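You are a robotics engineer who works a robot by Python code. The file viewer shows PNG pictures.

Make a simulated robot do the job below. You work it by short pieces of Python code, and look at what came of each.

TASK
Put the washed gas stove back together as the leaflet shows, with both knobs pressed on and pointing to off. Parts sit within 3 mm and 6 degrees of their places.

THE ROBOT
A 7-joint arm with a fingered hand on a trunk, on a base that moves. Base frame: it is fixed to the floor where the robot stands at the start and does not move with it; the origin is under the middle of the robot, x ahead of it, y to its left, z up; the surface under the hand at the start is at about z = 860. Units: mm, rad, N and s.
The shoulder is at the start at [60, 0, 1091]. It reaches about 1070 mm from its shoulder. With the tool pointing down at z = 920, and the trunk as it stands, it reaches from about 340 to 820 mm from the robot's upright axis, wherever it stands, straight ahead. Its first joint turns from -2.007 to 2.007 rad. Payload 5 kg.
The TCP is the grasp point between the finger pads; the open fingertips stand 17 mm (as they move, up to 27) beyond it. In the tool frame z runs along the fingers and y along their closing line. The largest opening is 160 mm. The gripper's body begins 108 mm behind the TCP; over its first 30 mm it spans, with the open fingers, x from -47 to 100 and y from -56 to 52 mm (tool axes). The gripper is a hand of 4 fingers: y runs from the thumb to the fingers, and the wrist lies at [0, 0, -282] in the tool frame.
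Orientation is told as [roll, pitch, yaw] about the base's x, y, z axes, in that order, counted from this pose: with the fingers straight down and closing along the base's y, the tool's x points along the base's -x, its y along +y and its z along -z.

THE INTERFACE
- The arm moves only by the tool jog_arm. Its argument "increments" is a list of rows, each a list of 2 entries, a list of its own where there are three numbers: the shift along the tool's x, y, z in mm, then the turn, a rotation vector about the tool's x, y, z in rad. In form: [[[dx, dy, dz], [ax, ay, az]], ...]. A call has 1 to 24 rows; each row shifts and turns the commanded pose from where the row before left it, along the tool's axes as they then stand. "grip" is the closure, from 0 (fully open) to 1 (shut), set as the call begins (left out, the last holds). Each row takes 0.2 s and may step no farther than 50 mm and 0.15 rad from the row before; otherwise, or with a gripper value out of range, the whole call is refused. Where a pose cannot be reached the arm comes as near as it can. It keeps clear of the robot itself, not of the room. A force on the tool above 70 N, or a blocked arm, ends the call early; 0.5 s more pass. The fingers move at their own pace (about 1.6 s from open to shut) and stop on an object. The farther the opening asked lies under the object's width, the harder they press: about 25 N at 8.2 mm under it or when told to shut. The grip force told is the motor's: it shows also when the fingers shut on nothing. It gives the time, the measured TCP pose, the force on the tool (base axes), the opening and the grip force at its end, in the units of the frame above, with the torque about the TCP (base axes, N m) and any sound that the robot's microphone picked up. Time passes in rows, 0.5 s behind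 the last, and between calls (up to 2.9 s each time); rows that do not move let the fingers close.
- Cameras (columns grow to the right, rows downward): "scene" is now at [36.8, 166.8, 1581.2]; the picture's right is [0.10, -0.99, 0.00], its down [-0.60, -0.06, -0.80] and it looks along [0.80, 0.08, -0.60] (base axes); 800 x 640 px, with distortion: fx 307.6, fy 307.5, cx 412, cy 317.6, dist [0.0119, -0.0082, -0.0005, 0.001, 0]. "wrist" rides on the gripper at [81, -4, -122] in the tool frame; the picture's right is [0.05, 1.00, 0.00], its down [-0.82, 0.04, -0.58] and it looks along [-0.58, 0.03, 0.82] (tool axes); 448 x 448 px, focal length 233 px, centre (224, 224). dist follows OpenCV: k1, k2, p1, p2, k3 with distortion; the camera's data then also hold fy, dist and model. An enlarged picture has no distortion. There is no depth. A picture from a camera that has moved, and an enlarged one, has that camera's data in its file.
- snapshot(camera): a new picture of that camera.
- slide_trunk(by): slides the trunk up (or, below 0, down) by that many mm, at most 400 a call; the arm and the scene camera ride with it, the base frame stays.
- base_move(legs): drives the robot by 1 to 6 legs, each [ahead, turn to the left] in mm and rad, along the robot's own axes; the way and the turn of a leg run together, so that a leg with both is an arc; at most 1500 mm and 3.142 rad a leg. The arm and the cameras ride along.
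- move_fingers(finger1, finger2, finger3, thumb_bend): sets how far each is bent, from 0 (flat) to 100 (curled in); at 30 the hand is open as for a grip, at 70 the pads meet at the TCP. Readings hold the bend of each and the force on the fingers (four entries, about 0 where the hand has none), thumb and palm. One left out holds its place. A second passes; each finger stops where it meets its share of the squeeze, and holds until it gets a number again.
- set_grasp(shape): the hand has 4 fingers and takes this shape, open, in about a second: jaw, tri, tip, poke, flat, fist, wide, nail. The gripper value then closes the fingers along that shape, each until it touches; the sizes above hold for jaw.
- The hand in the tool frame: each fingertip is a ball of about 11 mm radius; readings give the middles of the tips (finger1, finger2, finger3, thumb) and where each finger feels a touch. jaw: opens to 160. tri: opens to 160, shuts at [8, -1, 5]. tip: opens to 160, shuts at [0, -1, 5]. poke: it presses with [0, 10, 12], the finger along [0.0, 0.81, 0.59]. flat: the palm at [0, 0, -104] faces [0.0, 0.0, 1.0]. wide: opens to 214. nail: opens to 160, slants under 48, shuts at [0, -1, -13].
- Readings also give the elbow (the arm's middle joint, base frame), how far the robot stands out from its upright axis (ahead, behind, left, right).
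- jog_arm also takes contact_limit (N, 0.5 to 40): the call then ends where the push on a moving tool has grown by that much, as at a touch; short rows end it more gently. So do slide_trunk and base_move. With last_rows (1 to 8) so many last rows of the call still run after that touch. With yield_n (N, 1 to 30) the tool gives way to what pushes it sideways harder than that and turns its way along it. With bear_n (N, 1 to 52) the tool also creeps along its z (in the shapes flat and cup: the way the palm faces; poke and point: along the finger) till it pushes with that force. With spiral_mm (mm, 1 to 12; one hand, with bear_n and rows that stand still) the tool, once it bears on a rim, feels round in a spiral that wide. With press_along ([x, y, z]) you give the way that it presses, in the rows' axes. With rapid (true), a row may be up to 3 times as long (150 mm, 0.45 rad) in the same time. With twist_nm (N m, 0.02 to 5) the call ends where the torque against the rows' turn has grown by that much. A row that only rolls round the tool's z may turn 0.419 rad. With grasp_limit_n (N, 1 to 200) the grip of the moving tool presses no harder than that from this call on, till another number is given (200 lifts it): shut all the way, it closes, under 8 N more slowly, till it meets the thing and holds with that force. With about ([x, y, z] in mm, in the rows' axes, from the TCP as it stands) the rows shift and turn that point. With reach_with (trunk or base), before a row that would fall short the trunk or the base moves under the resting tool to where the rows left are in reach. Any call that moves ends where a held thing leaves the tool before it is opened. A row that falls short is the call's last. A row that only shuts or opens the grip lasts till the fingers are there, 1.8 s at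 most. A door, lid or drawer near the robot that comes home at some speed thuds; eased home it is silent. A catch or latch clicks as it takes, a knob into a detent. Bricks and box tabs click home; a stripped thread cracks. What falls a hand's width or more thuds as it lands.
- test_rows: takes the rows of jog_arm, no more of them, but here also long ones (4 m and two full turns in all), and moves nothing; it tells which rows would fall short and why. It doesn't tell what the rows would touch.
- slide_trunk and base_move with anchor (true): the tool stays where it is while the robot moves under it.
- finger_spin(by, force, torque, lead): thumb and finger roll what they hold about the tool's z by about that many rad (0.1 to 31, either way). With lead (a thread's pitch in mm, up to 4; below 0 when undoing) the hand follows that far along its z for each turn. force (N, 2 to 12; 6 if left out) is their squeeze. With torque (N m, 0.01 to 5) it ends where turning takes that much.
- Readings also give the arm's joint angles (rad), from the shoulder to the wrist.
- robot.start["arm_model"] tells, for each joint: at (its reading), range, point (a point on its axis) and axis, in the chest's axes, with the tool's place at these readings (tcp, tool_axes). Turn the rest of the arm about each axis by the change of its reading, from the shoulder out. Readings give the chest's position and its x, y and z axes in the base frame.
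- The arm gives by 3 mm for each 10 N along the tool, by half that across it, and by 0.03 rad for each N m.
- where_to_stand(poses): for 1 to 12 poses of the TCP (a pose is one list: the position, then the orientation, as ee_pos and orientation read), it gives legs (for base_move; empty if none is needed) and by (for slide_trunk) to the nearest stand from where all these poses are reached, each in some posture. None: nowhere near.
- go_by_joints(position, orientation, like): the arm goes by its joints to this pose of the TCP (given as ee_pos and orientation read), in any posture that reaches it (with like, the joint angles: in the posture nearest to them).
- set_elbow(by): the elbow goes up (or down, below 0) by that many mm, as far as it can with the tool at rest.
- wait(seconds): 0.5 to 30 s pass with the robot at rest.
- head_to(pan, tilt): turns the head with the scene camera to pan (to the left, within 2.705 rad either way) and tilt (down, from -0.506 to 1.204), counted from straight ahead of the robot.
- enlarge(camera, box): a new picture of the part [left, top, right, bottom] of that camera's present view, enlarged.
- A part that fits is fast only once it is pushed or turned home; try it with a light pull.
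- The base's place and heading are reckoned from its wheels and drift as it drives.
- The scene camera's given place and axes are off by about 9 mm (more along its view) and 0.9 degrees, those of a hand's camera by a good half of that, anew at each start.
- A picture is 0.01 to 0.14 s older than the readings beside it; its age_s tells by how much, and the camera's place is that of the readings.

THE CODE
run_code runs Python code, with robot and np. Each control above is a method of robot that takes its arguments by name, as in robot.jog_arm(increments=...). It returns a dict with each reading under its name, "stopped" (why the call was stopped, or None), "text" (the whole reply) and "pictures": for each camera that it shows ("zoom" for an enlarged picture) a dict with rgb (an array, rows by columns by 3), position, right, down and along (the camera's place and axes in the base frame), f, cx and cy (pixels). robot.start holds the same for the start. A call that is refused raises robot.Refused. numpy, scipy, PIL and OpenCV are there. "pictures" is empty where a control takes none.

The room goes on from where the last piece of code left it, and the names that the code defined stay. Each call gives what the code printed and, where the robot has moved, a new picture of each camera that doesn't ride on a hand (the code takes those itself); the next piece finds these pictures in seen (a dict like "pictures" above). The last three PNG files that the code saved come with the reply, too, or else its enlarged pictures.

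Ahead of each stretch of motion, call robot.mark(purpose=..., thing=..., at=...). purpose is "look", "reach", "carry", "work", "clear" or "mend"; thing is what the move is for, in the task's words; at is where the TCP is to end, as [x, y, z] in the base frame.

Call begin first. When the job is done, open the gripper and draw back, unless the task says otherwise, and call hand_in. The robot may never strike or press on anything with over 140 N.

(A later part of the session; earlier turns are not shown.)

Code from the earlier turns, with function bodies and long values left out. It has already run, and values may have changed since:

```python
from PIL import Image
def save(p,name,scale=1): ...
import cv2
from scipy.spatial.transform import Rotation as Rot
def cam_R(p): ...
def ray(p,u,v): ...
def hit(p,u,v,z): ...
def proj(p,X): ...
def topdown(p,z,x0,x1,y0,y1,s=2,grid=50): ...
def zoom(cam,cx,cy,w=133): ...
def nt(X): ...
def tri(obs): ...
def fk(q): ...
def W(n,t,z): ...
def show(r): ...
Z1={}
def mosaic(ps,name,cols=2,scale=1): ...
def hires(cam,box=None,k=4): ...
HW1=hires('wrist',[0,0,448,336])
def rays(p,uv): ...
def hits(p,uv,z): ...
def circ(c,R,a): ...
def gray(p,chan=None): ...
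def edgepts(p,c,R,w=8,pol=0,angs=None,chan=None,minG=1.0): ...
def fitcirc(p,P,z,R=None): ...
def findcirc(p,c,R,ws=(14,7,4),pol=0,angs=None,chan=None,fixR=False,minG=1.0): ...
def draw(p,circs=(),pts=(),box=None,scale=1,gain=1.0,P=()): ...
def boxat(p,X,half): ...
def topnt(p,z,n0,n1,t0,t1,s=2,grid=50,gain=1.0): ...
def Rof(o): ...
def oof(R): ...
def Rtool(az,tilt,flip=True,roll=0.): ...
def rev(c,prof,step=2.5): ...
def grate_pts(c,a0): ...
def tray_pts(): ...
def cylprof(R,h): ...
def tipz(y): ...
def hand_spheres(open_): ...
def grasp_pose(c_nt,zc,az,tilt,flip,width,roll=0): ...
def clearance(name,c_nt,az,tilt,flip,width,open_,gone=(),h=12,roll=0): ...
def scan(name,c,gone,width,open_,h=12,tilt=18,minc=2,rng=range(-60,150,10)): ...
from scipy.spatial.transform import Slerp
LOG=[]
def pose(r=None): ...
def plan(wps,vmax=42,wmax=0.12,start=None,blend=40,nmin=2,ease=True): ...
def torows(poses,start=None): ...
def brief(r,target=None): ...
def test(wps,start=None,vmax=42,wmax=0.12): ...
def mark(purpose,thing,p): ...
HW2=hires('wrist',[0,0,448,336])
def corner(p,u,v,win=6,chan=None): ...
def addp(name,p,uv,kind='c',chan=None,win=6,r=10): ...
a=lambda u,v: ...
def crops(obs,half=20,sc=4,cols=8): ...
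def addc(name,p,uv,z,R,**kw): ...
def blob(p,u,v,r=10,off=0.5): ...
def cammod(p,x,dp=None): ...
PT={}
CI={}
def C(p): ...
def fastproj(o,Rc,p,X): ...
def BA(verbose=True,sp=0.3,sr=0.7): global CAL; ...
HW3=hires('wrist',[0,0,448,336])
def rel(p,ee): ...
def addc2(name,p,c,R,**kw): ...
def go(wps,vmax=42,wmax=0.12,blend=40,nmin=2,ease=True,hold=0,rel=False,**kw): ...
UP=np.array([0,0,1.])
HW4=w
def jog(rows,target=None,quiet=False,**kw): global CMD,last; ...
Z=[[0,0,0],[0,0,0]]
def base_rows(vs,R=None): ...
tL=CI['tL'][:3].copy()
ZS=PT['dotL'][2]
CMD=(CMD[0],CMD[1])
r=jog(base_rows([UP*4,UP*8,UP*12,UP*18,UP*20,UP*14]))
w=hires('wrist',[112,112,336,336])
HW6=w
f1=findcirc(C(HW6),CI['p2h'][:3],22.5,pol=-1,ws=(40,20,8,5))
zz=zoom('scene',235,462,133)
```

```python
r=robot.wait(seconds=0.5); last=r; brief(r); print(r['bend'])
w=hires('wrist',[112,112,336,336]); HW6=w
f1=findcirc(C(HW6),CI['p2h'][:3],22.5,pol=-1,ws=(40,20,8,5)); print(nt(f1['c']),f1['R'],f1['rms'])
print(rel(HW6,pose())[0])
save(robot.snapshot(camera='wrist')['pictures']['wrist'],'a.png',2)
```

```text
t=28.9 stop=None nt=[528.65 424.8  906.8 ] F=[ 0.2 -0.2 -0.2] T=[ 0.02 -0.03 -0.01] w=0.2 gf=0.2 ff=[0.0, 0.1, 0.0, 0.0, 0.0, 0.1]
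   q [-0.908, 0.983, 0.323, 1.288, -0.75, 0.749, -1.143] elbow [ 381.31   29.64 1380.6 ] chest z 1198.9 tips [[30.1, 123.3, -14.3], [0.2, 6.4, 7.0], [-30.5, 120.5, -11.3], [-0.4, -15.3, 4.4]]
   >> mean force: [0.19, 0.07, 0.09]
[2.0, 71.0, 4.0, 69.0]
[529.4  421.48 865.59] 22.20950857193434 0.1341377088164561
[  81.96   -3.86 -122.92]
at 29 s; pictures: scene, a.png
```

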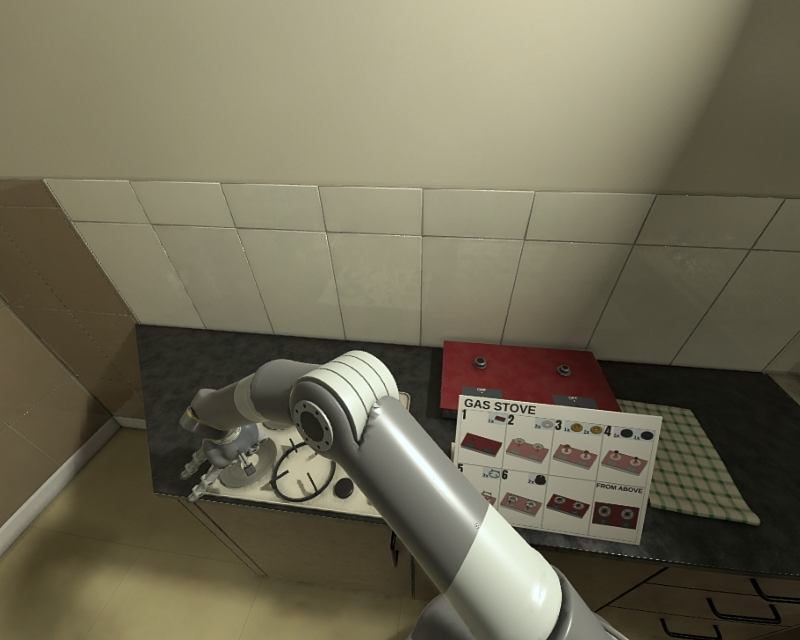

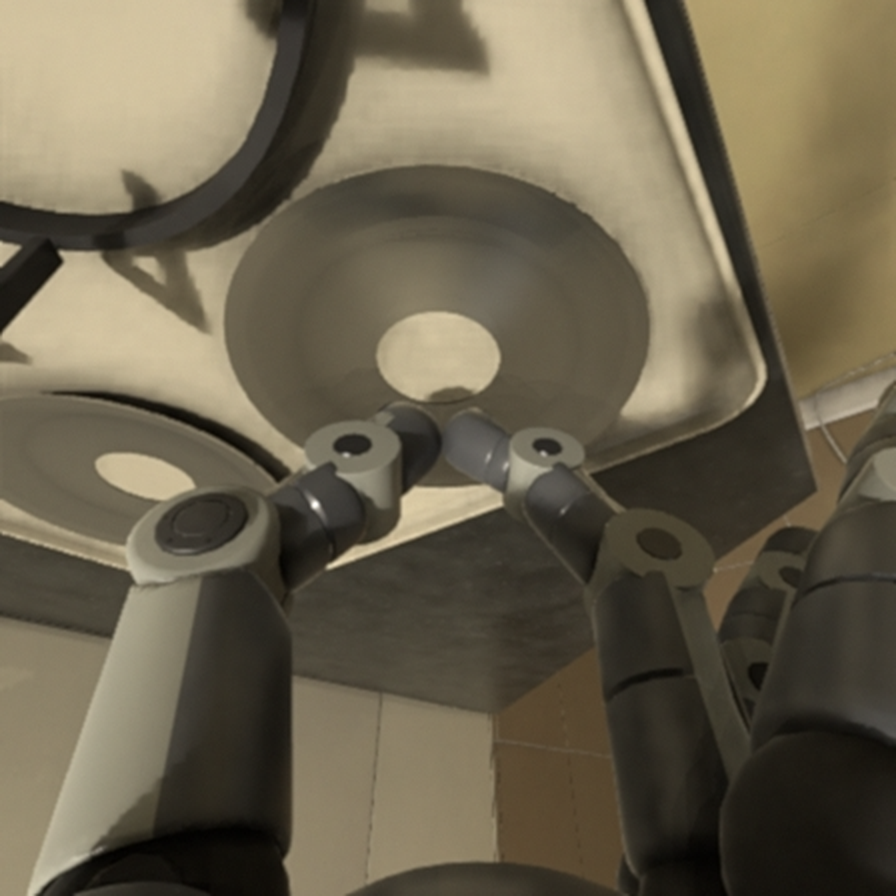

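```python
MP=np.array([80.6,-4.0,-122.1]); MR=cam_R(dict(right=[0.0527,0.9986,0.0],down=[-0.8161,0.0430,-0.5763],along=[-0.5755,0.0304,0.8172]))
def from_ee(p,ee,wt=1.0):
    q=dict(p); o=ee[0]+ee[1]@MP; Rc=MR@ee[1].T
    if wt<1:
        o=wt*o+(1-wt)*np.array(p['position']); Rc=Slerp([0,1],Rot.from_matrix([cam_R(p),Rc]))(wt).as_matrix()
    q.update(position=o,right=Rc[0],down=Rc[1],along=Rc[2],cam='wrist',ee=ee); return q
f1=findcirc(C(from_ee(HW6,pose())),CI['p2h'][:3],22.5,pol=-1,ws=(40,20,8,5)); print(nt(f1['c']),f1['R'])
cpl=f1['c']
def tcp_for(c,R,mid=(0,-1,5)): return np.array(c,float)-R@np.array(mid,float)
gR=Rtool(50,18,False,0.1)
# plate centre between the pads; open tips reach 17 mm beyond the TCP
gp=tcp_for([cpl[0],cpl[1],862.6+12],gR,(0,0,5)); print(nt(gp))
mark('mend','near drip plate, grip anew lower',gp)
r=go([(gp+UP*26,gR)],rel=True,grip=0.0,hold=6,nmin=2)
```

```text
[530.45 422.31 865.59] 22.15771785315006
[529.45 421.13 879.36]
t=30.7 stop=None nt=[528.57 421.83 904.7 ] F=[ 0.2 -1.5 -0.3] T=[-0.01 -0.03  0.  ] w=159.5 gf=0.1 ff=[0.0, 0.1, 0.0, 0.0, 0.0, 0.1] err=[-0.88  0.7  -0.66] rot=[ 0.15 -0.07  0.31]
   q [-0.915, 0.979, 0.312, 1.297, -0.757, 0.747, -1.134] elbow [ 379.12   31.46 1384.  ] chest z 1198.9 tips [[30.1, 123.3, -14.3], [-0.7, 90.8, 7.0], [-30.0, 125.5, -14.8], [0.0, -91.9, 3.9]]
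   >> mean force: [0.0, -0.1, -0.07]
   >> joints allow a turn about the tool's z of: [5.236, -1.92]
at 31 s; pictures: scene
```

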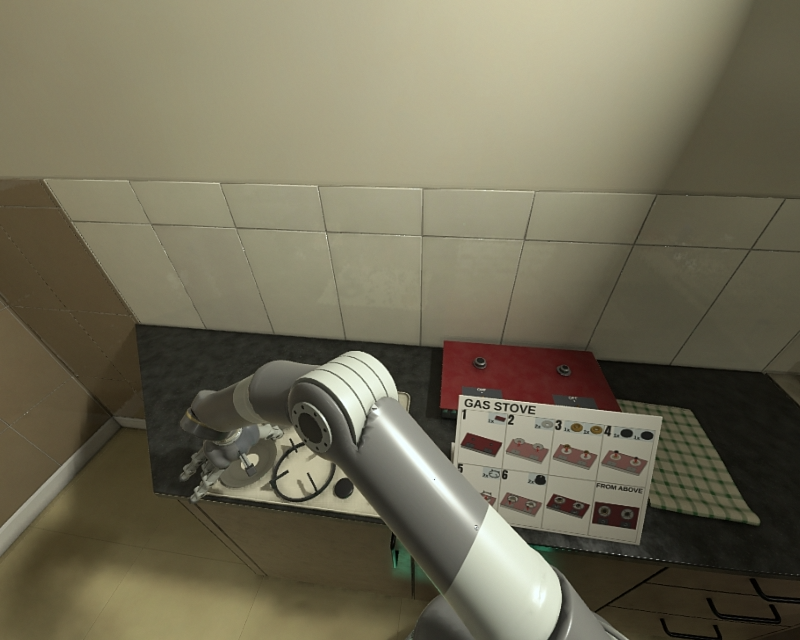

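```python
assert last['gripper_width']>155
st=pose()
ps=[(gp+UP*h,gR) for h in [18,10,6,4,3,2,1,0,-1,-2,-3,-4]]
r=jog(torows(ps,st),(gp,gR),contact_limit=3.0)
HW7=from_ee(hires('wrist',[0,112,448,336]),pose()); save(HW7,'a.png',0.8)
f1=findcirc(C(HW7),cpl,22.5,pol=-1,ws=(40,20,8,5)); print(nt(f1['c']),f1['R'],'in tool',pose()[1].T@(f1['c']+UP*10.7-pose()[0]))
```

```text
t=33.9 stop=stopped in row 12: the force on the tool changed by as much as was asked; the commanded pose now lies on the row's line, as far along as the tool got nt=[528.09 419.23 878.5 ] F=[-0.2 -0.2  1.2] T=[ 0.03  0.04 -0.02] w=157.4 gf=0.1 ff=[0.0, 0.6, 0.0, 0.0, 0.6, 0.0] err=[-1.35 -1.9  -0.86] rot=[ 0.28 -0.05 -0.36]
   q [-0.923, 1.019, 0.295, 1.292, -0.763, 0.707, -1.098] elbow [ 381.42   39.04 1369.5 ] chest z 1198.9 tips [[30.1, 123.3, -14.3], [-0.8, 89.8, 4.0], [-30.0, 125.5, -14.8], [0.4, -92.7, 3.8]]
   >> touch: [-, [5.0, 95.9, 14.5], -, [4.1, -92.7, 16.0]]
   >> joints allow a turn about the tool's z of: [5.236, -2.094]
   >> stopped in row 12: the force on the tool changed by as much as was asked; the commanded pose now lies on the row's line, as far along as the tool got
[527.5  420.32 865.59] 21.896942309513758 in tool [0.27 1.16 2.24]
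at 34 s; pictures: scene, a.png
```

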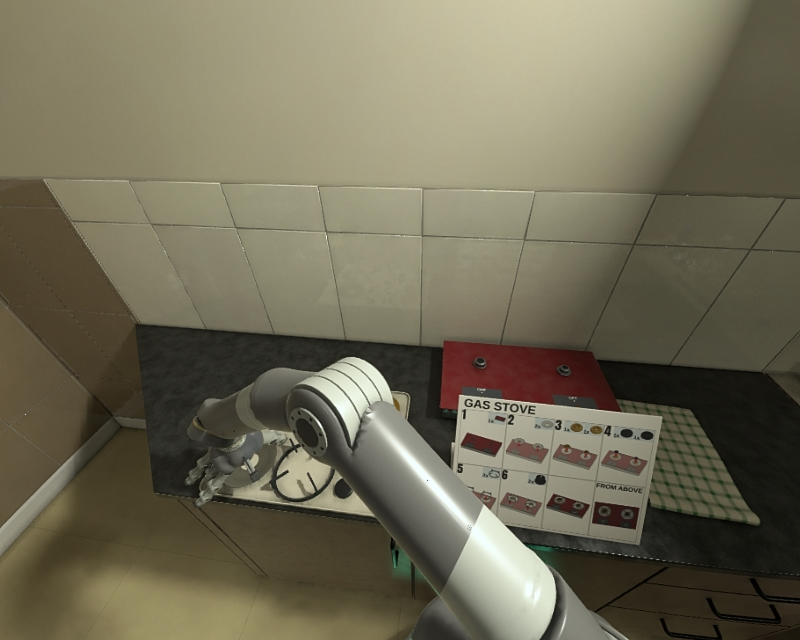

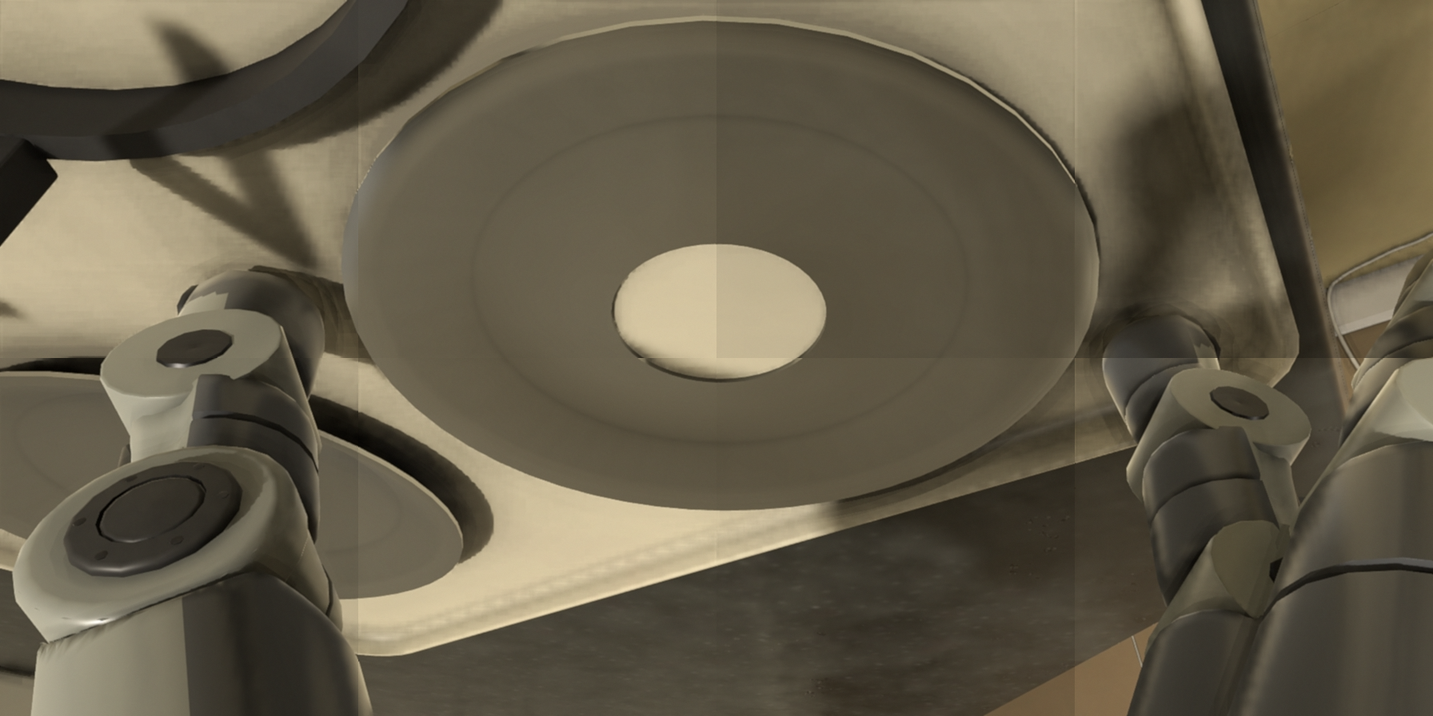

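```python
import inspect
ZT=862.0
# average the reported camera pose with the one from the TCP reading
def avg_inplace(p,ee):
    q=from_ee(p,ee,0.5)
    for k in ('position','right','down','along'): p[k]=q[k]
for p in (HW2,HW3,HW4): avg_inplace(p,p['ee'])
avg_inplace(HW1,(np.array([717.5,-38.4,1217.4]),Rof([-0.001,0,0.408])))
f1=addc2('p2h_b',HW7,[*f1['c'][:2],865.6],22,pol=-1,ws=(10,5)); f2=addc2('p2o_b',HW7,f1['c']+UP*10.7,70.5,pol=0,ws=(14,6,4))
HW6e=from_ee(HW6,m:=pose(LOG[-3]),0.5); addc2('p2h_b',HW6e,[*cpl[:2],865.6],22.2,pol=-1,ws=(20,10,5))
CI['p2h_b']=np.r_[f1['c'],22.4]; CI['p2o_b']=np.r_[f2['c'],71.8]
SAMEZ=[['pLbl','pLbr','pRbl','pRbr','dotL','dotR','BL'],['tL','tR'],['p1h','p2h','p2h_b'],['p2o','p2o_b'],['ptr1','ptr2']]
ZPRI={'p2h':(863.0,0.7)}
BA(sp=0.5,sr=0.8)
p_,R_=pose(); print('rim centre in tool',R_.T@(CI['p2o_b'][:3]-p_), 'offset',nt(CI['p2o_b'][:3]-(p_+R_@[0,-1.5,4])))
```

```text
p2h_b wrist [527.49 420.3  865.6 ] 21.89 0.14 88
p2o_b wrist [527.32 419.86 876.3 ] 70.41 0.1 87
p2h_b wrist [530.05 422.06 865.6 ] 22.2 0.13 90
cost 22.2 scene [-8.94  3.5   5.88  4.49  0.25 -6.33] +- [2.04 2.09 1.32 1.52 3.06 2.02]
wrist [ 0.98 -5.43  0.87 -3.18  2.43 -1.85] +- [2.56 1.65 1.53 1.15 2.76 2.4 ] stand0 [-3.53 -3.34  9.22]
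BL [1028.74  -72.97  927.26] +- [2.77 4.43 1.25] [0.7, 0.4, 0.4]
dotL [ 803.04 -201.75  927.3 ] +- [2.12 3.77 1.24] [0.3, 0.2, 0.3, 0.1]
dotR [ 808.69 -472.23  927.3 ] +- [2.08 4.07 1.26] [0.1, 0.1]
leafback [ 665.07 -118.83  861.18] +- [2.03 3.33 1.6 ] [0.2, 0.2, 0.2]
pLbl [ 819.61 -141.25  927.29] +- [2.21 3.78 1.24] [0.4, 0.1, 0.4, 0.2]
pLbr [ 822.07 -261.27  927.29] +- [2.15 3.88 1.26] [0.2, 0.2]
pRbl [ 825.12 -411.66  927.3 ] +- [2.12 4.04 1.26] [0.2, 0.2]
pRbr [ 827.65 -531.84  927.3 ] +- [2.15 4.23 1.25] [0.2, 0.2]
ptr1 [587.84  73.2  885.34] +- [2.01 2.96 1.04] [0.4, 0.5, 0.1, 0.1]
ptr2 [491.04  49.54 885.34] +- [1.8  2.71 1.06] [0.1, 0.1]
p1h [700.58 397.86 863.21] 22.5 +- [2.86 3.08 0.73] [0.2, 0.2, 0.2]
p2h [531.09 425.59 863.22] 22.5 +- [2.61 2.64 0.7 ] [0.2, 0.2, 0.2, 0.4, 0.6]
p2h_b [530.93 424.15 863.19] 22.34 +- [2.66 2.83 0.75] [0.5, 0.4]
p2o [530.98 425.21 874.09] 72.09 +- [2.6  2.6  0.79] [0.2, 0.2, 0.3, 0.3]
p2o_b [530.67 423.75 874.09] 71.77 +- [2.64 2.82 0.82] [0.3]
tL [ 923.09 -199.21  946.45] 12.9 +- [2.39 4.13 1.3 ] [0.1, 0.1, 0.1, 0.2]
tR [ 928.71 -469.64  946.41] 8.8 +- [2.3  4.42 1.33] [0.1, 0.1, 0.1]
views [0.54 0.42 0.71 0.28 0.34 0.19]
rim centre in tool [-3.47  0.97  5.79] offset [ 0.62  4.54 -0.61]
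at 34 s; pictures: none, as the robot has not moved
```

```python
r=jog(base_rows([W(0.6,4.2,0.5)]))
DOWN=lambda: [float(v) for v in CMD[1].T@(-UP)]
r=jog([Z]*8,grip=1.0,grasp_limit_n=6,bear_n=3,press_along=DOWN())
HW8=from_ee(hires('wrist',[0,112,448,336]),pose()); save(HW8,'a.png',0.8); print(last['bend'])
```

```text
t=34.4 stop=None nt=[530.14 422.29 880.2 ] F=[ 0.6 -1.9  1.1] T=[-0.01  0.05  0.  ] w=159.9 gf=0.1 ff=[0.0, 1.0, 0.0, 0.0, 0.6, 0.1]
   q [-0.925, 1.025, 0.298, 1.278, -0.763, 0.717, -1.107] elbow [ 382.68   40.37 1365.1 ] chest z 1198.9 tips [[30.1, 123.3, -14.3], [0.1, 90.4, 6.2], [-30.0, 125.5, -14.8], [0.4, -92.7, 3.8]]
   >> touch: [-, [4.5, 92.8, 14.7], -, [3.9, -92.2, 16.2]]
   >> joints allow a turn about the tool's z of: [5.236, -2.094]
t=36.9 stop=None nt=[530.35 423.39 882.6 ] F=[-0.3 -0.9  5.4] T=[0.03 0.12 0.  ] w=132.6 gf=6.0 ff=[0.0, 6.3, 0.0, 0.1, 5.0, 0.0]
   q [-0.922, 1.026, 0.302, 1.271, -0.759, 0.724, -1.115] elbow [ 383.74   39.21 1368.8 ] chest z 1199.0 tips [[30.3, 118.7, -9.7], [0.4, 75.4, 5.9], [-29.5, 119.6, -10.4], [-0.7, -83.3, 3.3]]
   >> mean force: [-0.9, 0.16, 3.56]
   >> touch: [-, [2.7, 74.2, 10.8], -, [2.1, -78.1, 8.8]]
   >> joints allow a turn about the tool's z of: [5.236, -2.094]
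[7.0, 37.0, 6.0, 35.0]
at 37 s; pictures: scene, a.png
```

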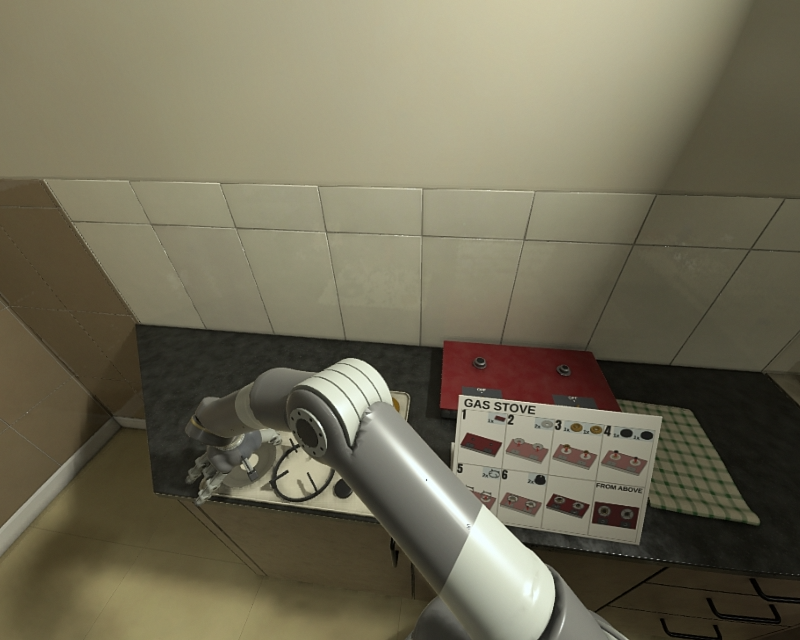

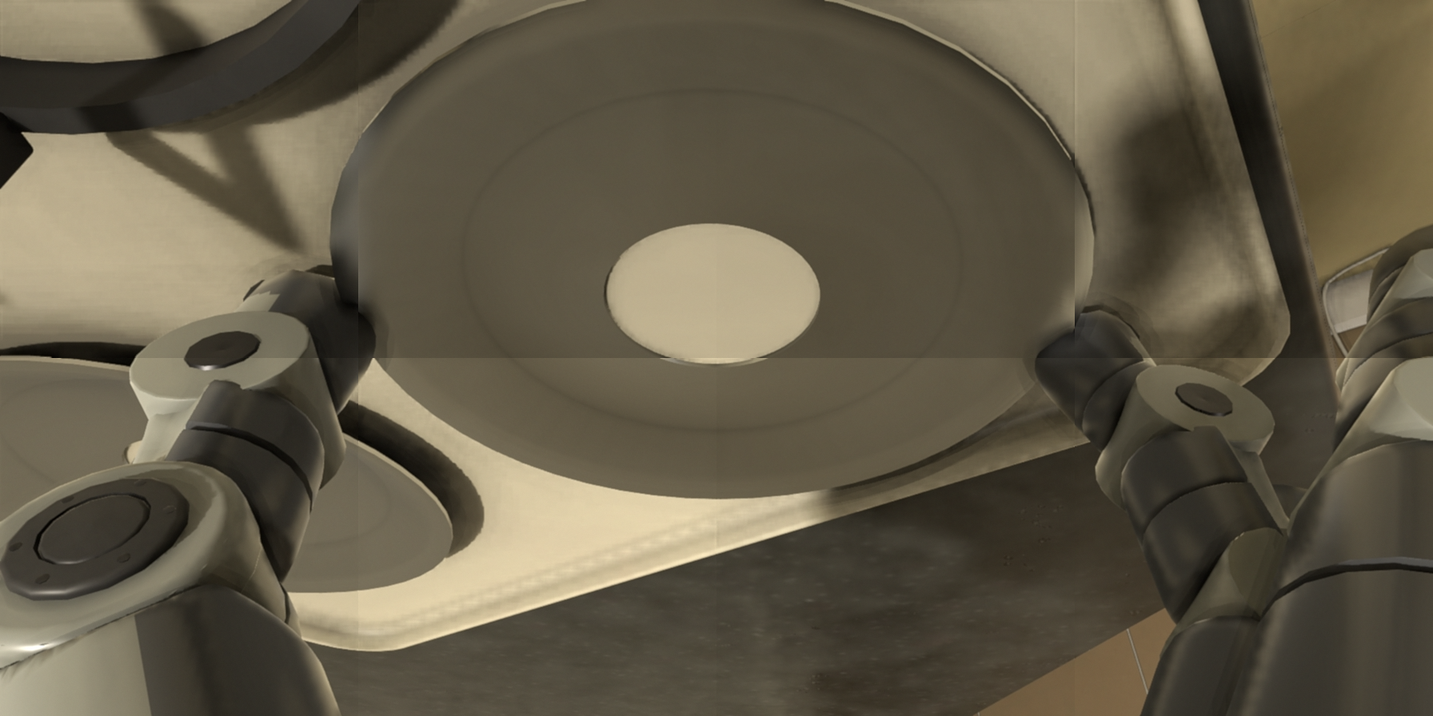

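```python
def tipoverlay(pic,r,scale=1,box=None,circs=(),gain=1.3):
    q=C(pic); p_,R_=pose(r); tips=[p_+R_@np.array(r['fingertips'][i]) for i in (1,3)]
    tch=[p_+R_@np.array(t) for t in (r.get('touch') or []) if t is not None and not isinstance(t,str)]
    box=box or [0,0,pic['rgb'].shape[1],pic['rgb'].shape[0]]
    im=draw(q,circs=circs,pts=tips+tch,scale=scale,box=box,gain=gain)
    for t,rr in zip(tips,(11,13)):
        v=t-q['position']; d=np.linalg.norm(v); v/=d; e1=np.cross(v,UP); e1/=np.linalg.norm(e1); e2=np.cross(v,e1)
        a_=np.linspace(0,2*np.pi,40); uv=(proj(q,t+rr*(np.cos(a_)[:,None]*e1+np.sin(a_)[:,None]*e2))-[int(max(0,box[0])),int(max(0,box[1]))])*scale
        cv2.polylines(im,[uv.astype(np.int32)],True,(255,0,255),1)
    return im
print(last.get('touch'))
f1=findcirc(C(HW8),CI['p2h_b'][:3],22.5,pol=-1,ws=(20,8,5)); f2=findcirc(C(HW8),f1['c']+UP*10.9,72,ws=(14,8,5))
p_,R_=pose(); print(nt(f1['c']),f1['R'],nt(f2['c']),f2['R'],R_.T@(f2['c']-p_))
cs=[(f2['c'],f2['R'])]
a1=tipoverlay(HW8,last,2.2,[230,260,560,560],cs); a2=tipoverlay(HW8,last,2.2,[1220,280,1550,580],cs)
b1=tipoverlay(HW7,LOG[-3],2.2,[160,260,490,560]); b2=tipoverlay(HW7,LOG[-3],2.2,[1280,280,1610,580])
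mosaic([a1,a2,b1,b2],'a.png',2)
zz=zoom('scene',265,440,60); save(zz,'b.png')
```

```text
[None, [2.7, 74.2, 10.8], None, [2.1, -78.1, 8.8]]
[532.48 425.7  863.19] 22.54511908839693 [532.31 425.25 874.09] 72.48850141203998 [ 0.07 -0.3   8.92]
at 37 s; pictures: a.png, b.png
```

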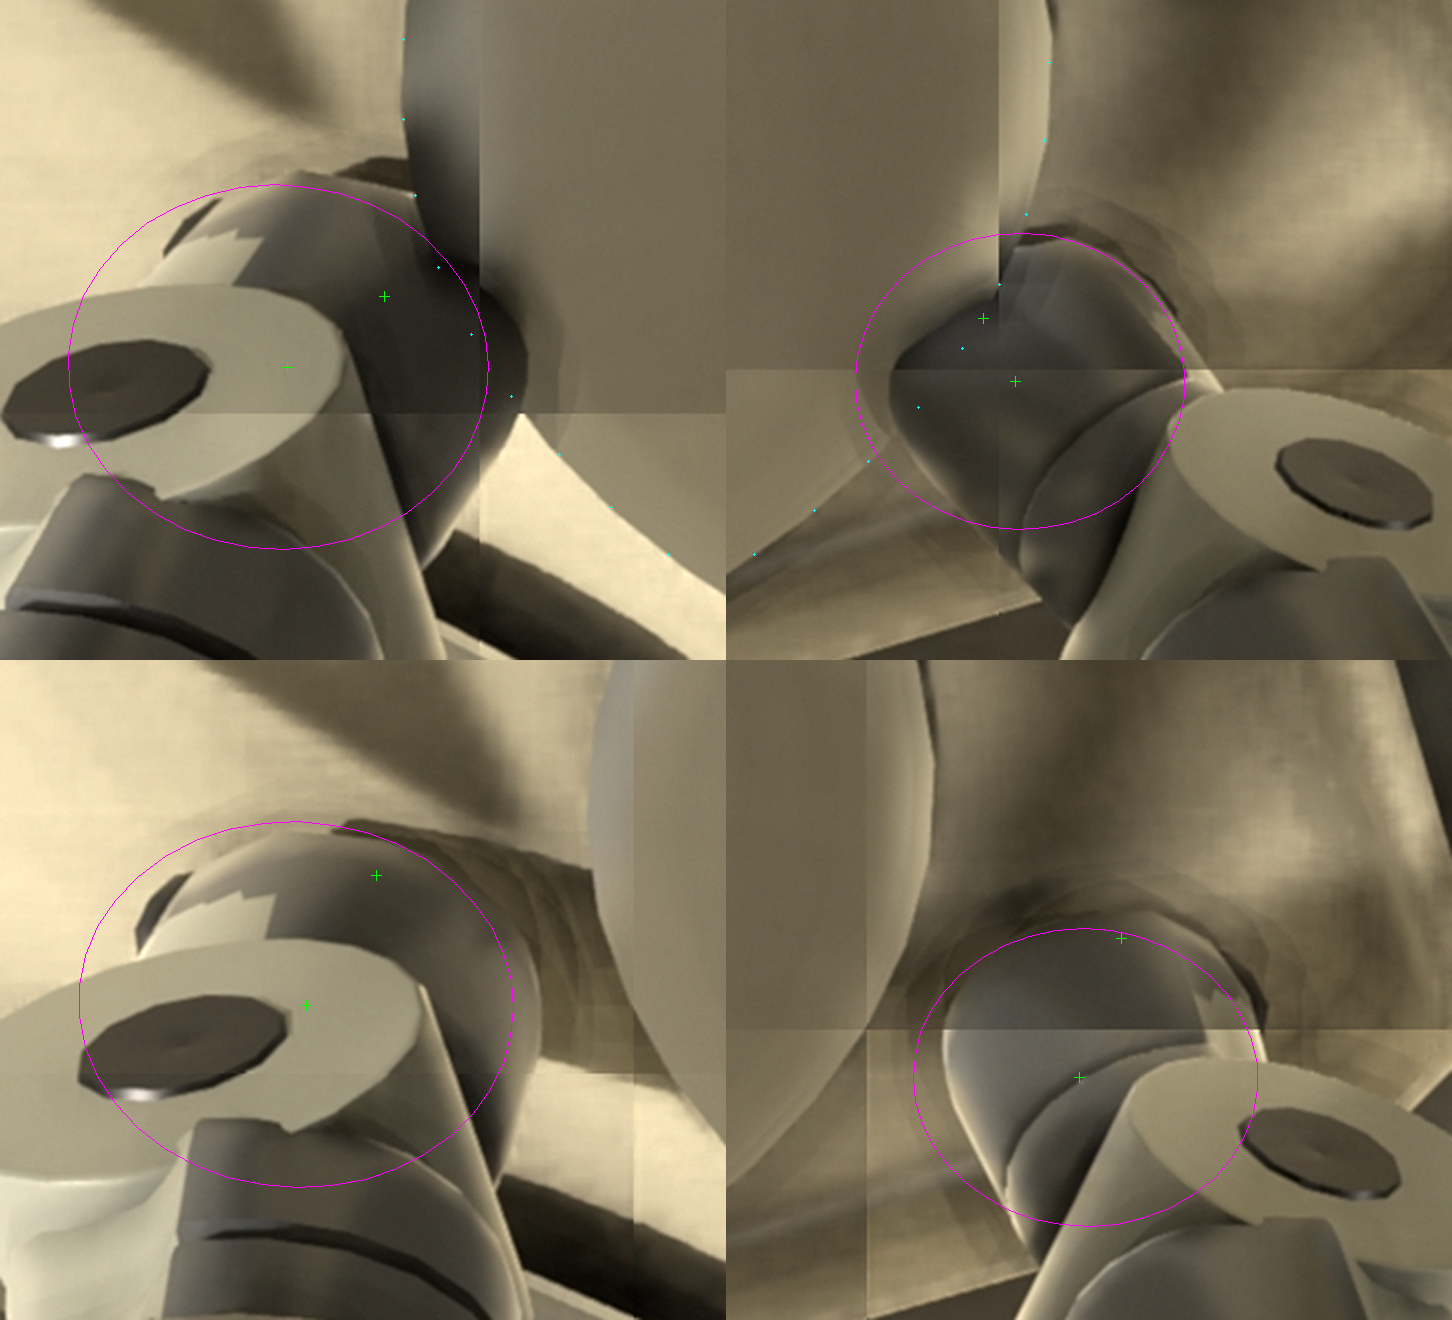

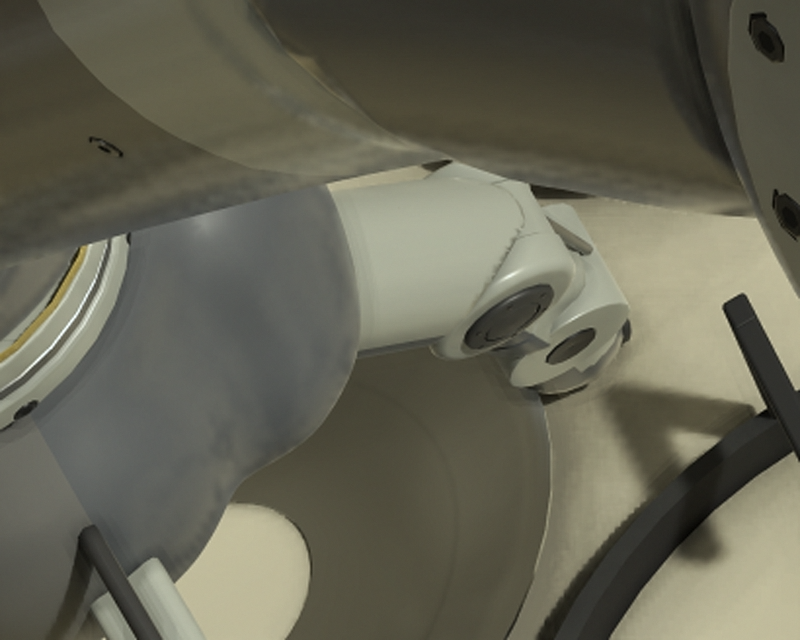

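```python
r=jog([Z]*8,grip=1.0,grasp_limit_n=3,bear_n=3,press_along=DOWN())
HW8=from_ee(hires('wrist',[0,112,448,336]),pose()); print(last['bend'])
f1=findcirc(C(HW8),CI['p2h_b'][:3],22.5,pol=-1,ws=(20,8,5)); f2=findcirc(C(HW8),f1['c']+UP*10.9,72,ws=(14,8,5))
p_,R_=pose(); print(nt(f1['c']),f1['R'],nt(f2['c']),f2['R'],R_.T@(f2['c']-p_))
cs=[(f2['c'],f2['R'])]
mosaic([tipoverlay(HW8,last,2.0,[130,260,560,660],cs),tipoverlay(HW8,last,2.0,[1220,280,1650,680],cs)],'a.png',2)
```

```text
t=38.6 stop=None nt=[530.15 423.15 882.9 ] F=[-1.   2.2  2.4] T=[ 0.07  0.16 -0.05] w=134.9 gf=3.3 ff=[0.0, 5.3, 0.0, 0.0, 3.2, 0.0]
   q [-0.922, 1.025, 0.304, 1.274, -0.759, 0.723, -1.114] elbow [ 386.06   38.85 1369.  ] chest z 1198.9 tips [[30.1, 110.5, -2.9], [0.4, 75.4, 5.9], [-29.8, 108.8, -4.7], [-0.7, -83.3, 3.3]]
   >> mean force: [-0.8, 0.73, 3.21]
   >> touch: [-, [3.3, 72.7, 10.9], -, [1.4, -74.0, 8.3]]
   >> joints allow a turn about the tool's z of: [5.236, -2.094]
[15.0, 38.0, 15.0, 35.0]
[532.56 425.27 863.19] 22.54641358826312 [532.49 424.81 874.09] 72.56220760849281 [ 0.08 -0.71  9.23]
at 39 s; pictures: scene, a.png
```

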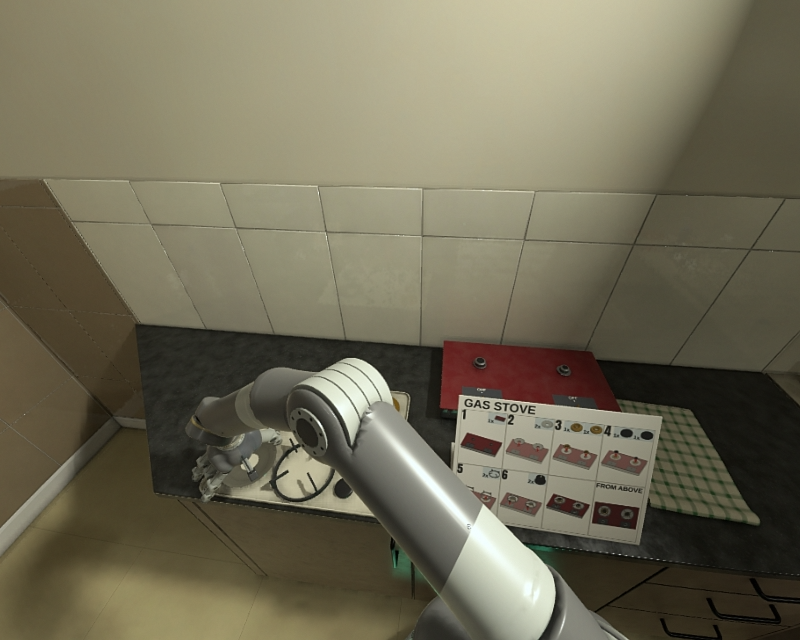

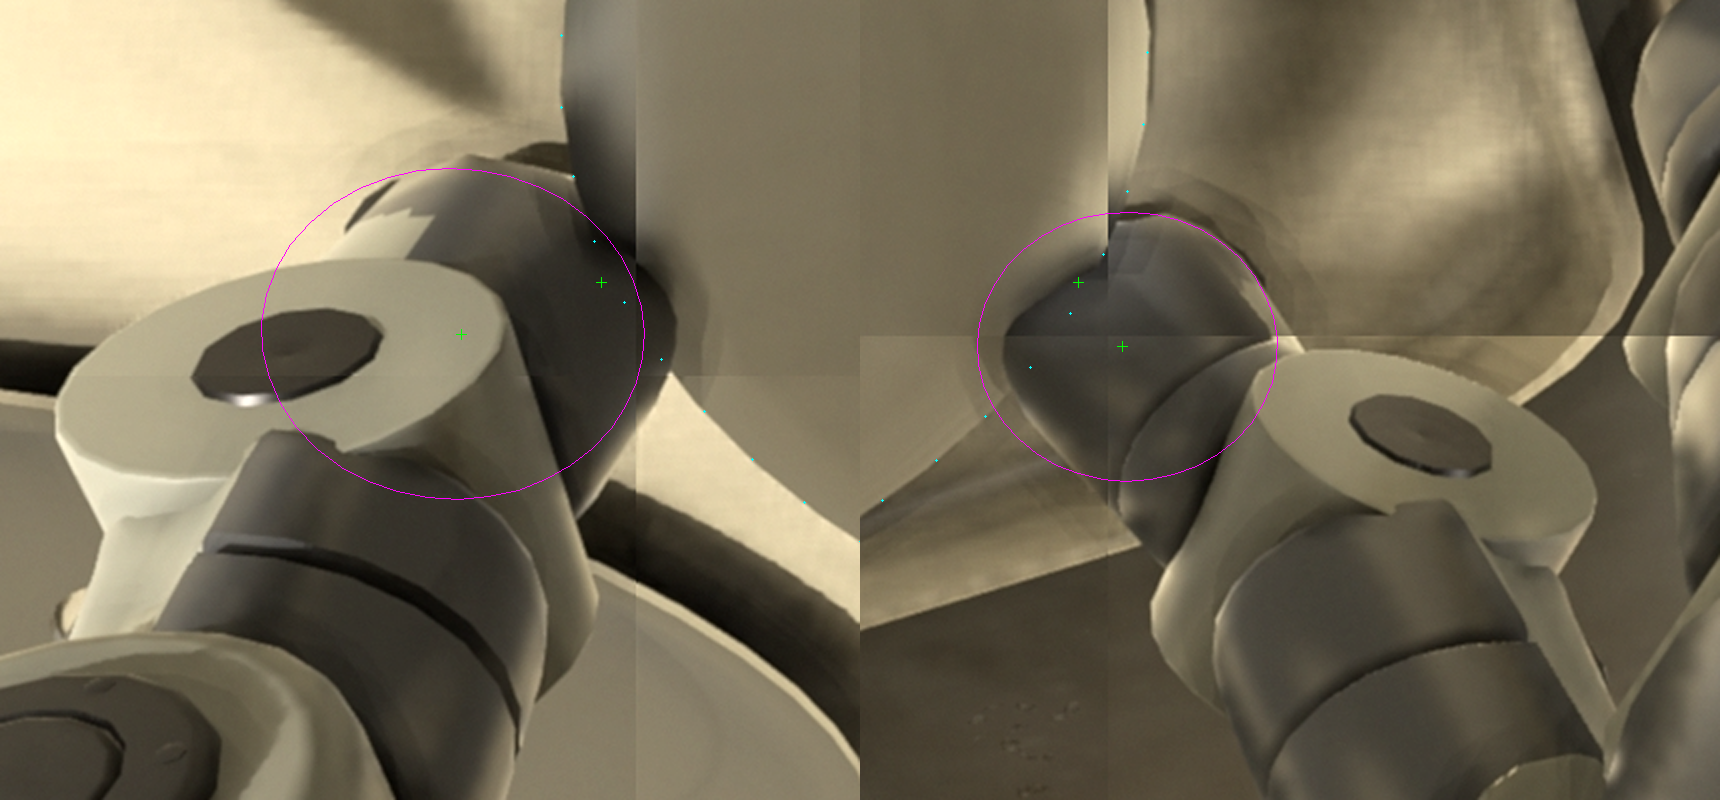

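```python
mark('carry','drip plate to the left burner',[tL[0],tL[1],947])
r=jog(base_rows([UP*1.5]*4+[UP*2.5]*3)+[Z]*3)
HW9=from_ee(hires('wrist',[0,112,448,336]),pose()); print(last['bend']); save(HW9,'a.png',0.8)
```

```text
t=40.6 stop=stopped in row 8: the held thing left the tool; the commanded pose is now the measured one nt=[530.66 423.92 892.9 ] F=[-0.5 -1.1 -0.3] T=[ 0.   -0.01  0.  ] w=114.4 gf=3.8 ff=[0.0, 0.1, 0.0, 0.0, 0.0, 0.0]
   q [-0.918, 1.009, 0.309, 1.274, -0.757, 0.742, -1.127] elbow [ 382.2    34.98 1374.  ] chest z 1198.9 tips [[30.1, 110.5, -2.9], [-0.4, 62.7, 7.1], [-30.3, 110.8, -3.8], [-0.7, -74.3, 5.2]]
   >> joints allow a turn about the tool's z of: [5.236, -1.92]
   >> stopped in row 8: the held thing left the tool; the commanded pose is now the measured one
[15.0, 44.0, 14.0, 39.0]
at 41 s; pictures: scene, a.png
```

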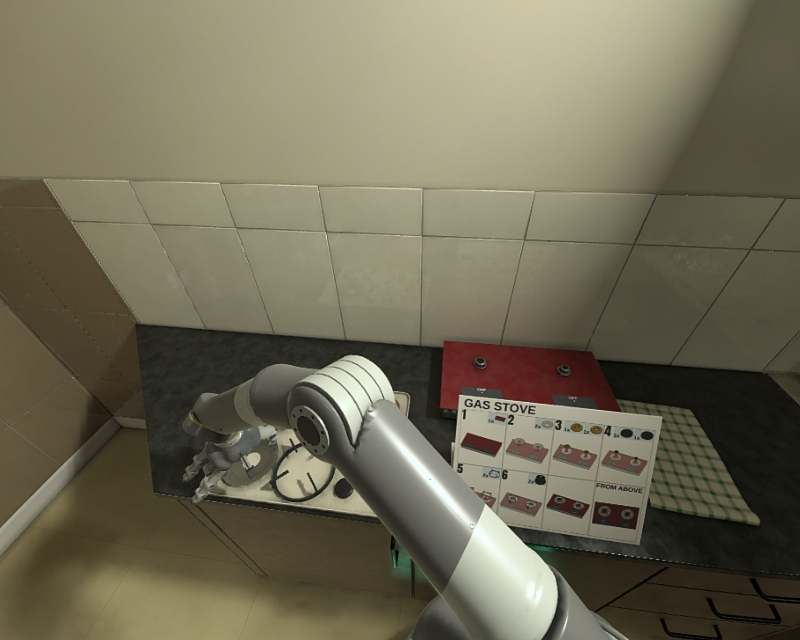

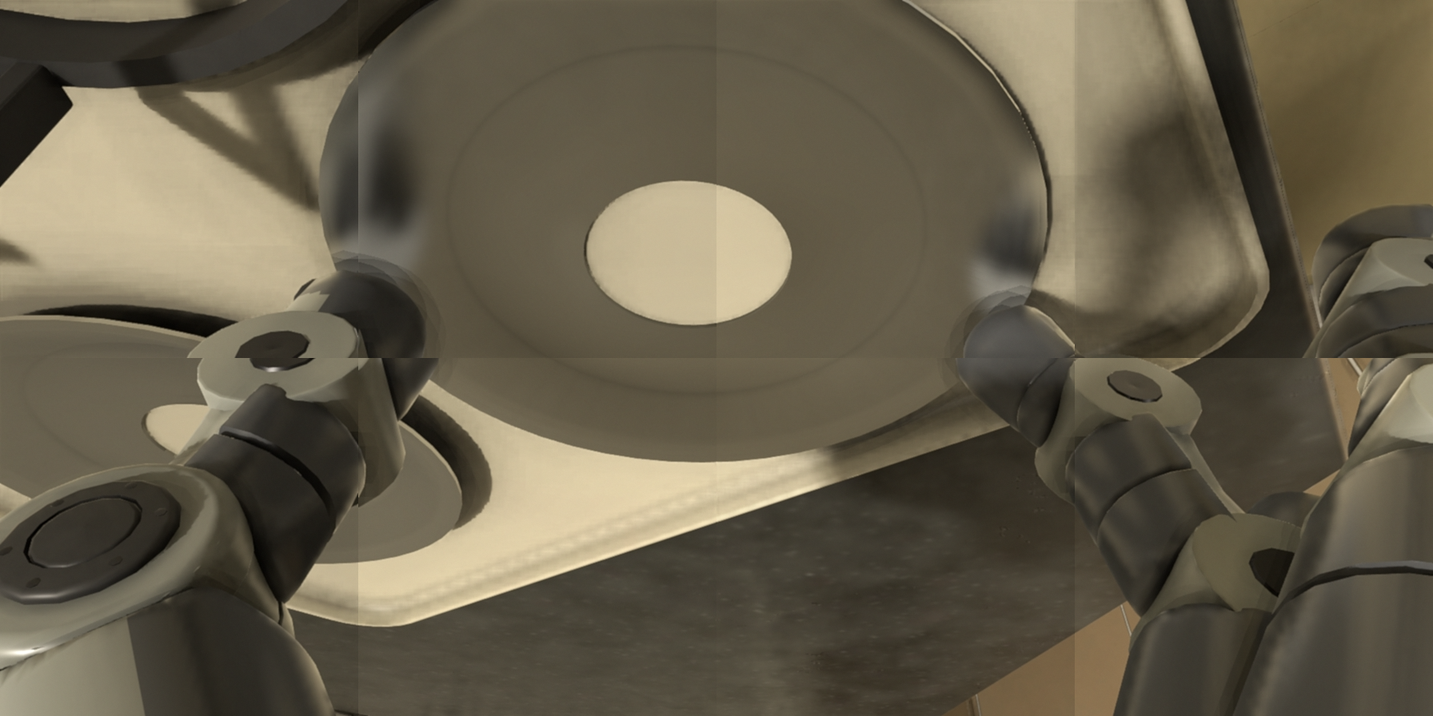

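```python
def ontoolplane(pic,uv,x):
    q=C(from_ee(pic,(np.zeros(3),np.eye(3)))); d=ray(q,*uv); o=q['position']; return o+d*(x-o[0])/d[0]
for nm,pic,th_d,th_p,f_d,f_p,tipT,tipF in [
  ('open',HW4,a(209,344),a(170,505),a(1227,398),None,(-92.2,4),(90,6)),
  ('open pressed',HW7,a(194,348),a(152,509),a(1239,403),None,(-92.7,3.8),(90,5)),
  ('pinch',HW8,a(221,349),a(92,530),a(1203,399),None,(-83.3,3.3),(75.4,5.9)),
  ('w110',HW9,a(272,349),a(82,537),a(1134,386),a(1285,572),(-72,4),(60,6))]:
    A=ontoolplane(pic,th_d,14); B=ontoolplane(pic,th_p,15); F_=ontoolplane(pic,f_d,11.5)
    print(nm,'thumb DIP',A,'PIP',B,'slant',np.degrees(np.arctan2(tipT[0]-A[1],tipT[1]-A[2])).round(1),'| finger DIP',F_,'slant',np.degrees(np.arctan2(F_[1]-tipF[0],tipF[1]-F_[2])).round(1))
HW10=from_ee(hires('wrist',[112,112,336,336]),pose()); save(HW10,'a.png')
f1=findcirc(C(HW10),CI['p2h_b'][:3],22.5,pol=-1,ws=(50,20,8,5)); print(nt(f1['c']),f1['R'],f1['rms'],f1['n'])
save(Z1['sl'],'b.png'); Image.fromarray(np.hstack([draw(Z1['sl'],box=[440,130,680,360],scale=3,gain=1.8),draw(Z1['sr'],box=[440,70,680,300],scale=3,gain=1.8)])).save('b.png')
```

```text
open thumb DIP [ 14.   -81.34 -19.22] PIP [ 15.   -66.21 -54.58] slant -25.1 | finger DIP [ 11.5   86.43 -19.25] slant -8.0
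open pressed thumb DIP [ 14.   -82.99 -20.49] PIP [ 15.   -67.9  -55.32] slant -21.8 | finger DIP [ 11.5   87.75 -20.52] slant -5.0
pinch thumb DIP [ 14.   -78.79 -20.46] PIP [ 15.   -72.59 -58.85] slant -10.8 | finger DIP [ 11.5  82.  -19.8] slant 14.4
w110 thumb DIP [ 14.   -71.07 -19.89] PIP [ 15.   -73.   -59.92] slant -2.2 | finger DIP [ 11.5   71.59 -16.89] slant 26.9
[535.89 421.63 863.19] 22.3795110594369 0.1315134122211975 89
at 41 s; pictures: a.png, b.png
```

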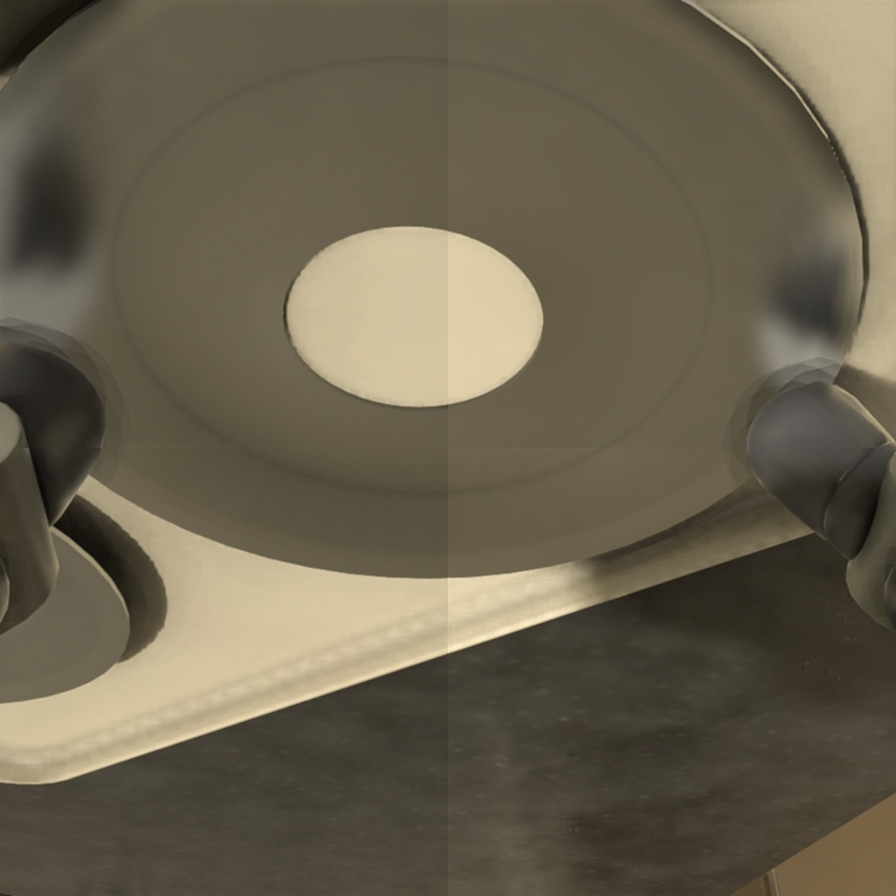

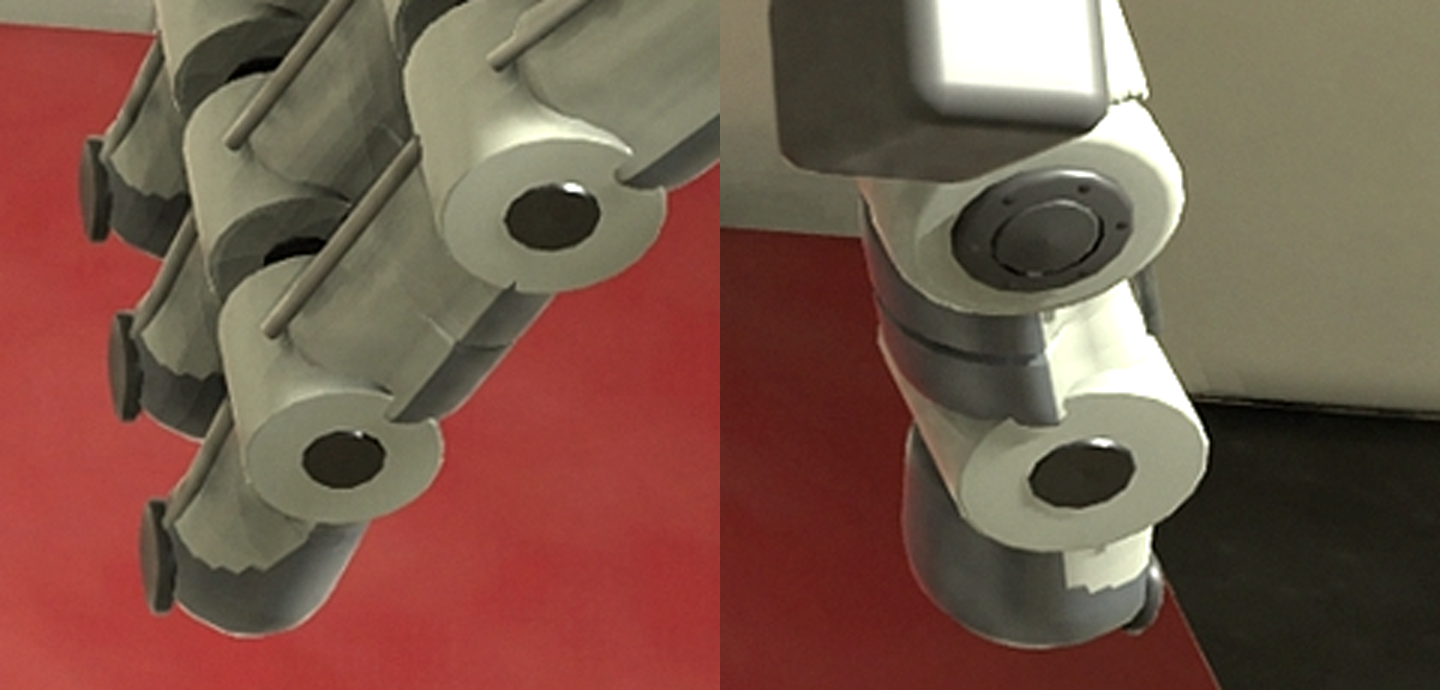

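```python
cpl=W(536.4,422.2,863.2)
gR=Rtool(50,18,False,0.2)
gp=tcp_for([cpl[0],cpl[1],874.0],gR,(0,-0.5,5)); print(nt(gp))
mark('mend','near drip plate, grip anew with the tips held down',gp)
r=go([(gp+UP*17,gR)],rel=True,grip=0.03,hold=7,nmin=2)
assert last['gripper_width']>150
st=pose()
ps=[(gp+UP*h,gR) for h in [10,6,4,3,2,1,0,-1,-2,-3,-4,-5]]
r=jog(torows(ps,st),(gp,gR),contact_limit=3.0)
def platecheck(show=True):
    global HWp
    HWp=from_ee(hires('wrist',[0,112,448,336]),pose())
    f1=findcirc(C(HWp),cpl,22.5,pol=-1,ws=(40,20,8,5))
    o=C(HWp)['position']; c=o+(f1['c']-o)*22.53/f1['R']
    p_,R_=pose(); print('hole',nt(c),round(f1['rms'],2),'rim centre in tool',R_.T@(c+UP*10.9-p_))
    if show: Image.fromarray(tipoverlay(HWp,last,0.8,None,[(c+UP*10.9,72.1)])).save('a.png')
    return c
c=platecheck()
```

```text
[535.01 421.35 878.75]
t=43.1 stop=None nt=[534.51 421.67 896.  ] F=[0.4 0.5 0.1] T=[ 0.    0.03 -0.02] w=154.6 gf=0.1 ff=[0.0, 0.1, 0.0, 0.0, 0.0, 0.1] err=[-0.5   0.32  0.25] rot=[ 0.07  0.23 -0.3 ]
   q [-0.906, 1.002, 0.312, 1.281, -0.754, 0.742, -1.136] elbow [ 385.96   32.77 1375.9 ] chest z 1198.9 tips [[30.6, 123.8, -14.6], [0.2, 88.6, 6.1], [-30.2, 124.1, -15.5], [0.1, -90.9, 3.4]]
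   >> mean force: [-0.01, -0.03, -0.2]
   >> joints allow a turn about the tool's z of: [5.236, -1.92]
t=45.1 stop=stopped in row 7: the force on the tool changed by as much as was asked; the commanded pose now lies on the row's line, as far along as the tool got nt=[536.13 421.15 881.3 ] F=[ 0.5 -0.5  0.4] T=[0.02 0.04 0.  ] w=154.6 gf=0.0 ff=[0.0, 0.7, 0.0, 0.0, 0.0, 0.0] err=[ 1.12 -0.2   2.55] rot=[ 0.02 -0.27  0.23]
   q [-0.915, 1.026, 0.302, 1.271, -0.764, 0.726, -1.129] elbow [ 384.     36.86 1367.6 ] chest z 1198.9 tips [[30.6, 123.8, -14.6], [0.2, 88.6, 6.1], [-30.2, 124.1, -15.5], [0.1, -90.9, 3.4]]
   >> touch: [-, [6.0, 96.0, 15.5], -, -]
   >> joints allow a turn about the tool's z of: [5.236, -1.92]
   >> stopped in row 7: the force on the tool changed by as much as was asked; the commanded pose now lies on the row's line, as far along as the tool got
hole [536.33 422.61 862.84] 0.14 rim centre in tool [1.17 0.84 7.56]
at 45 s; pictures: scene, a.png
```

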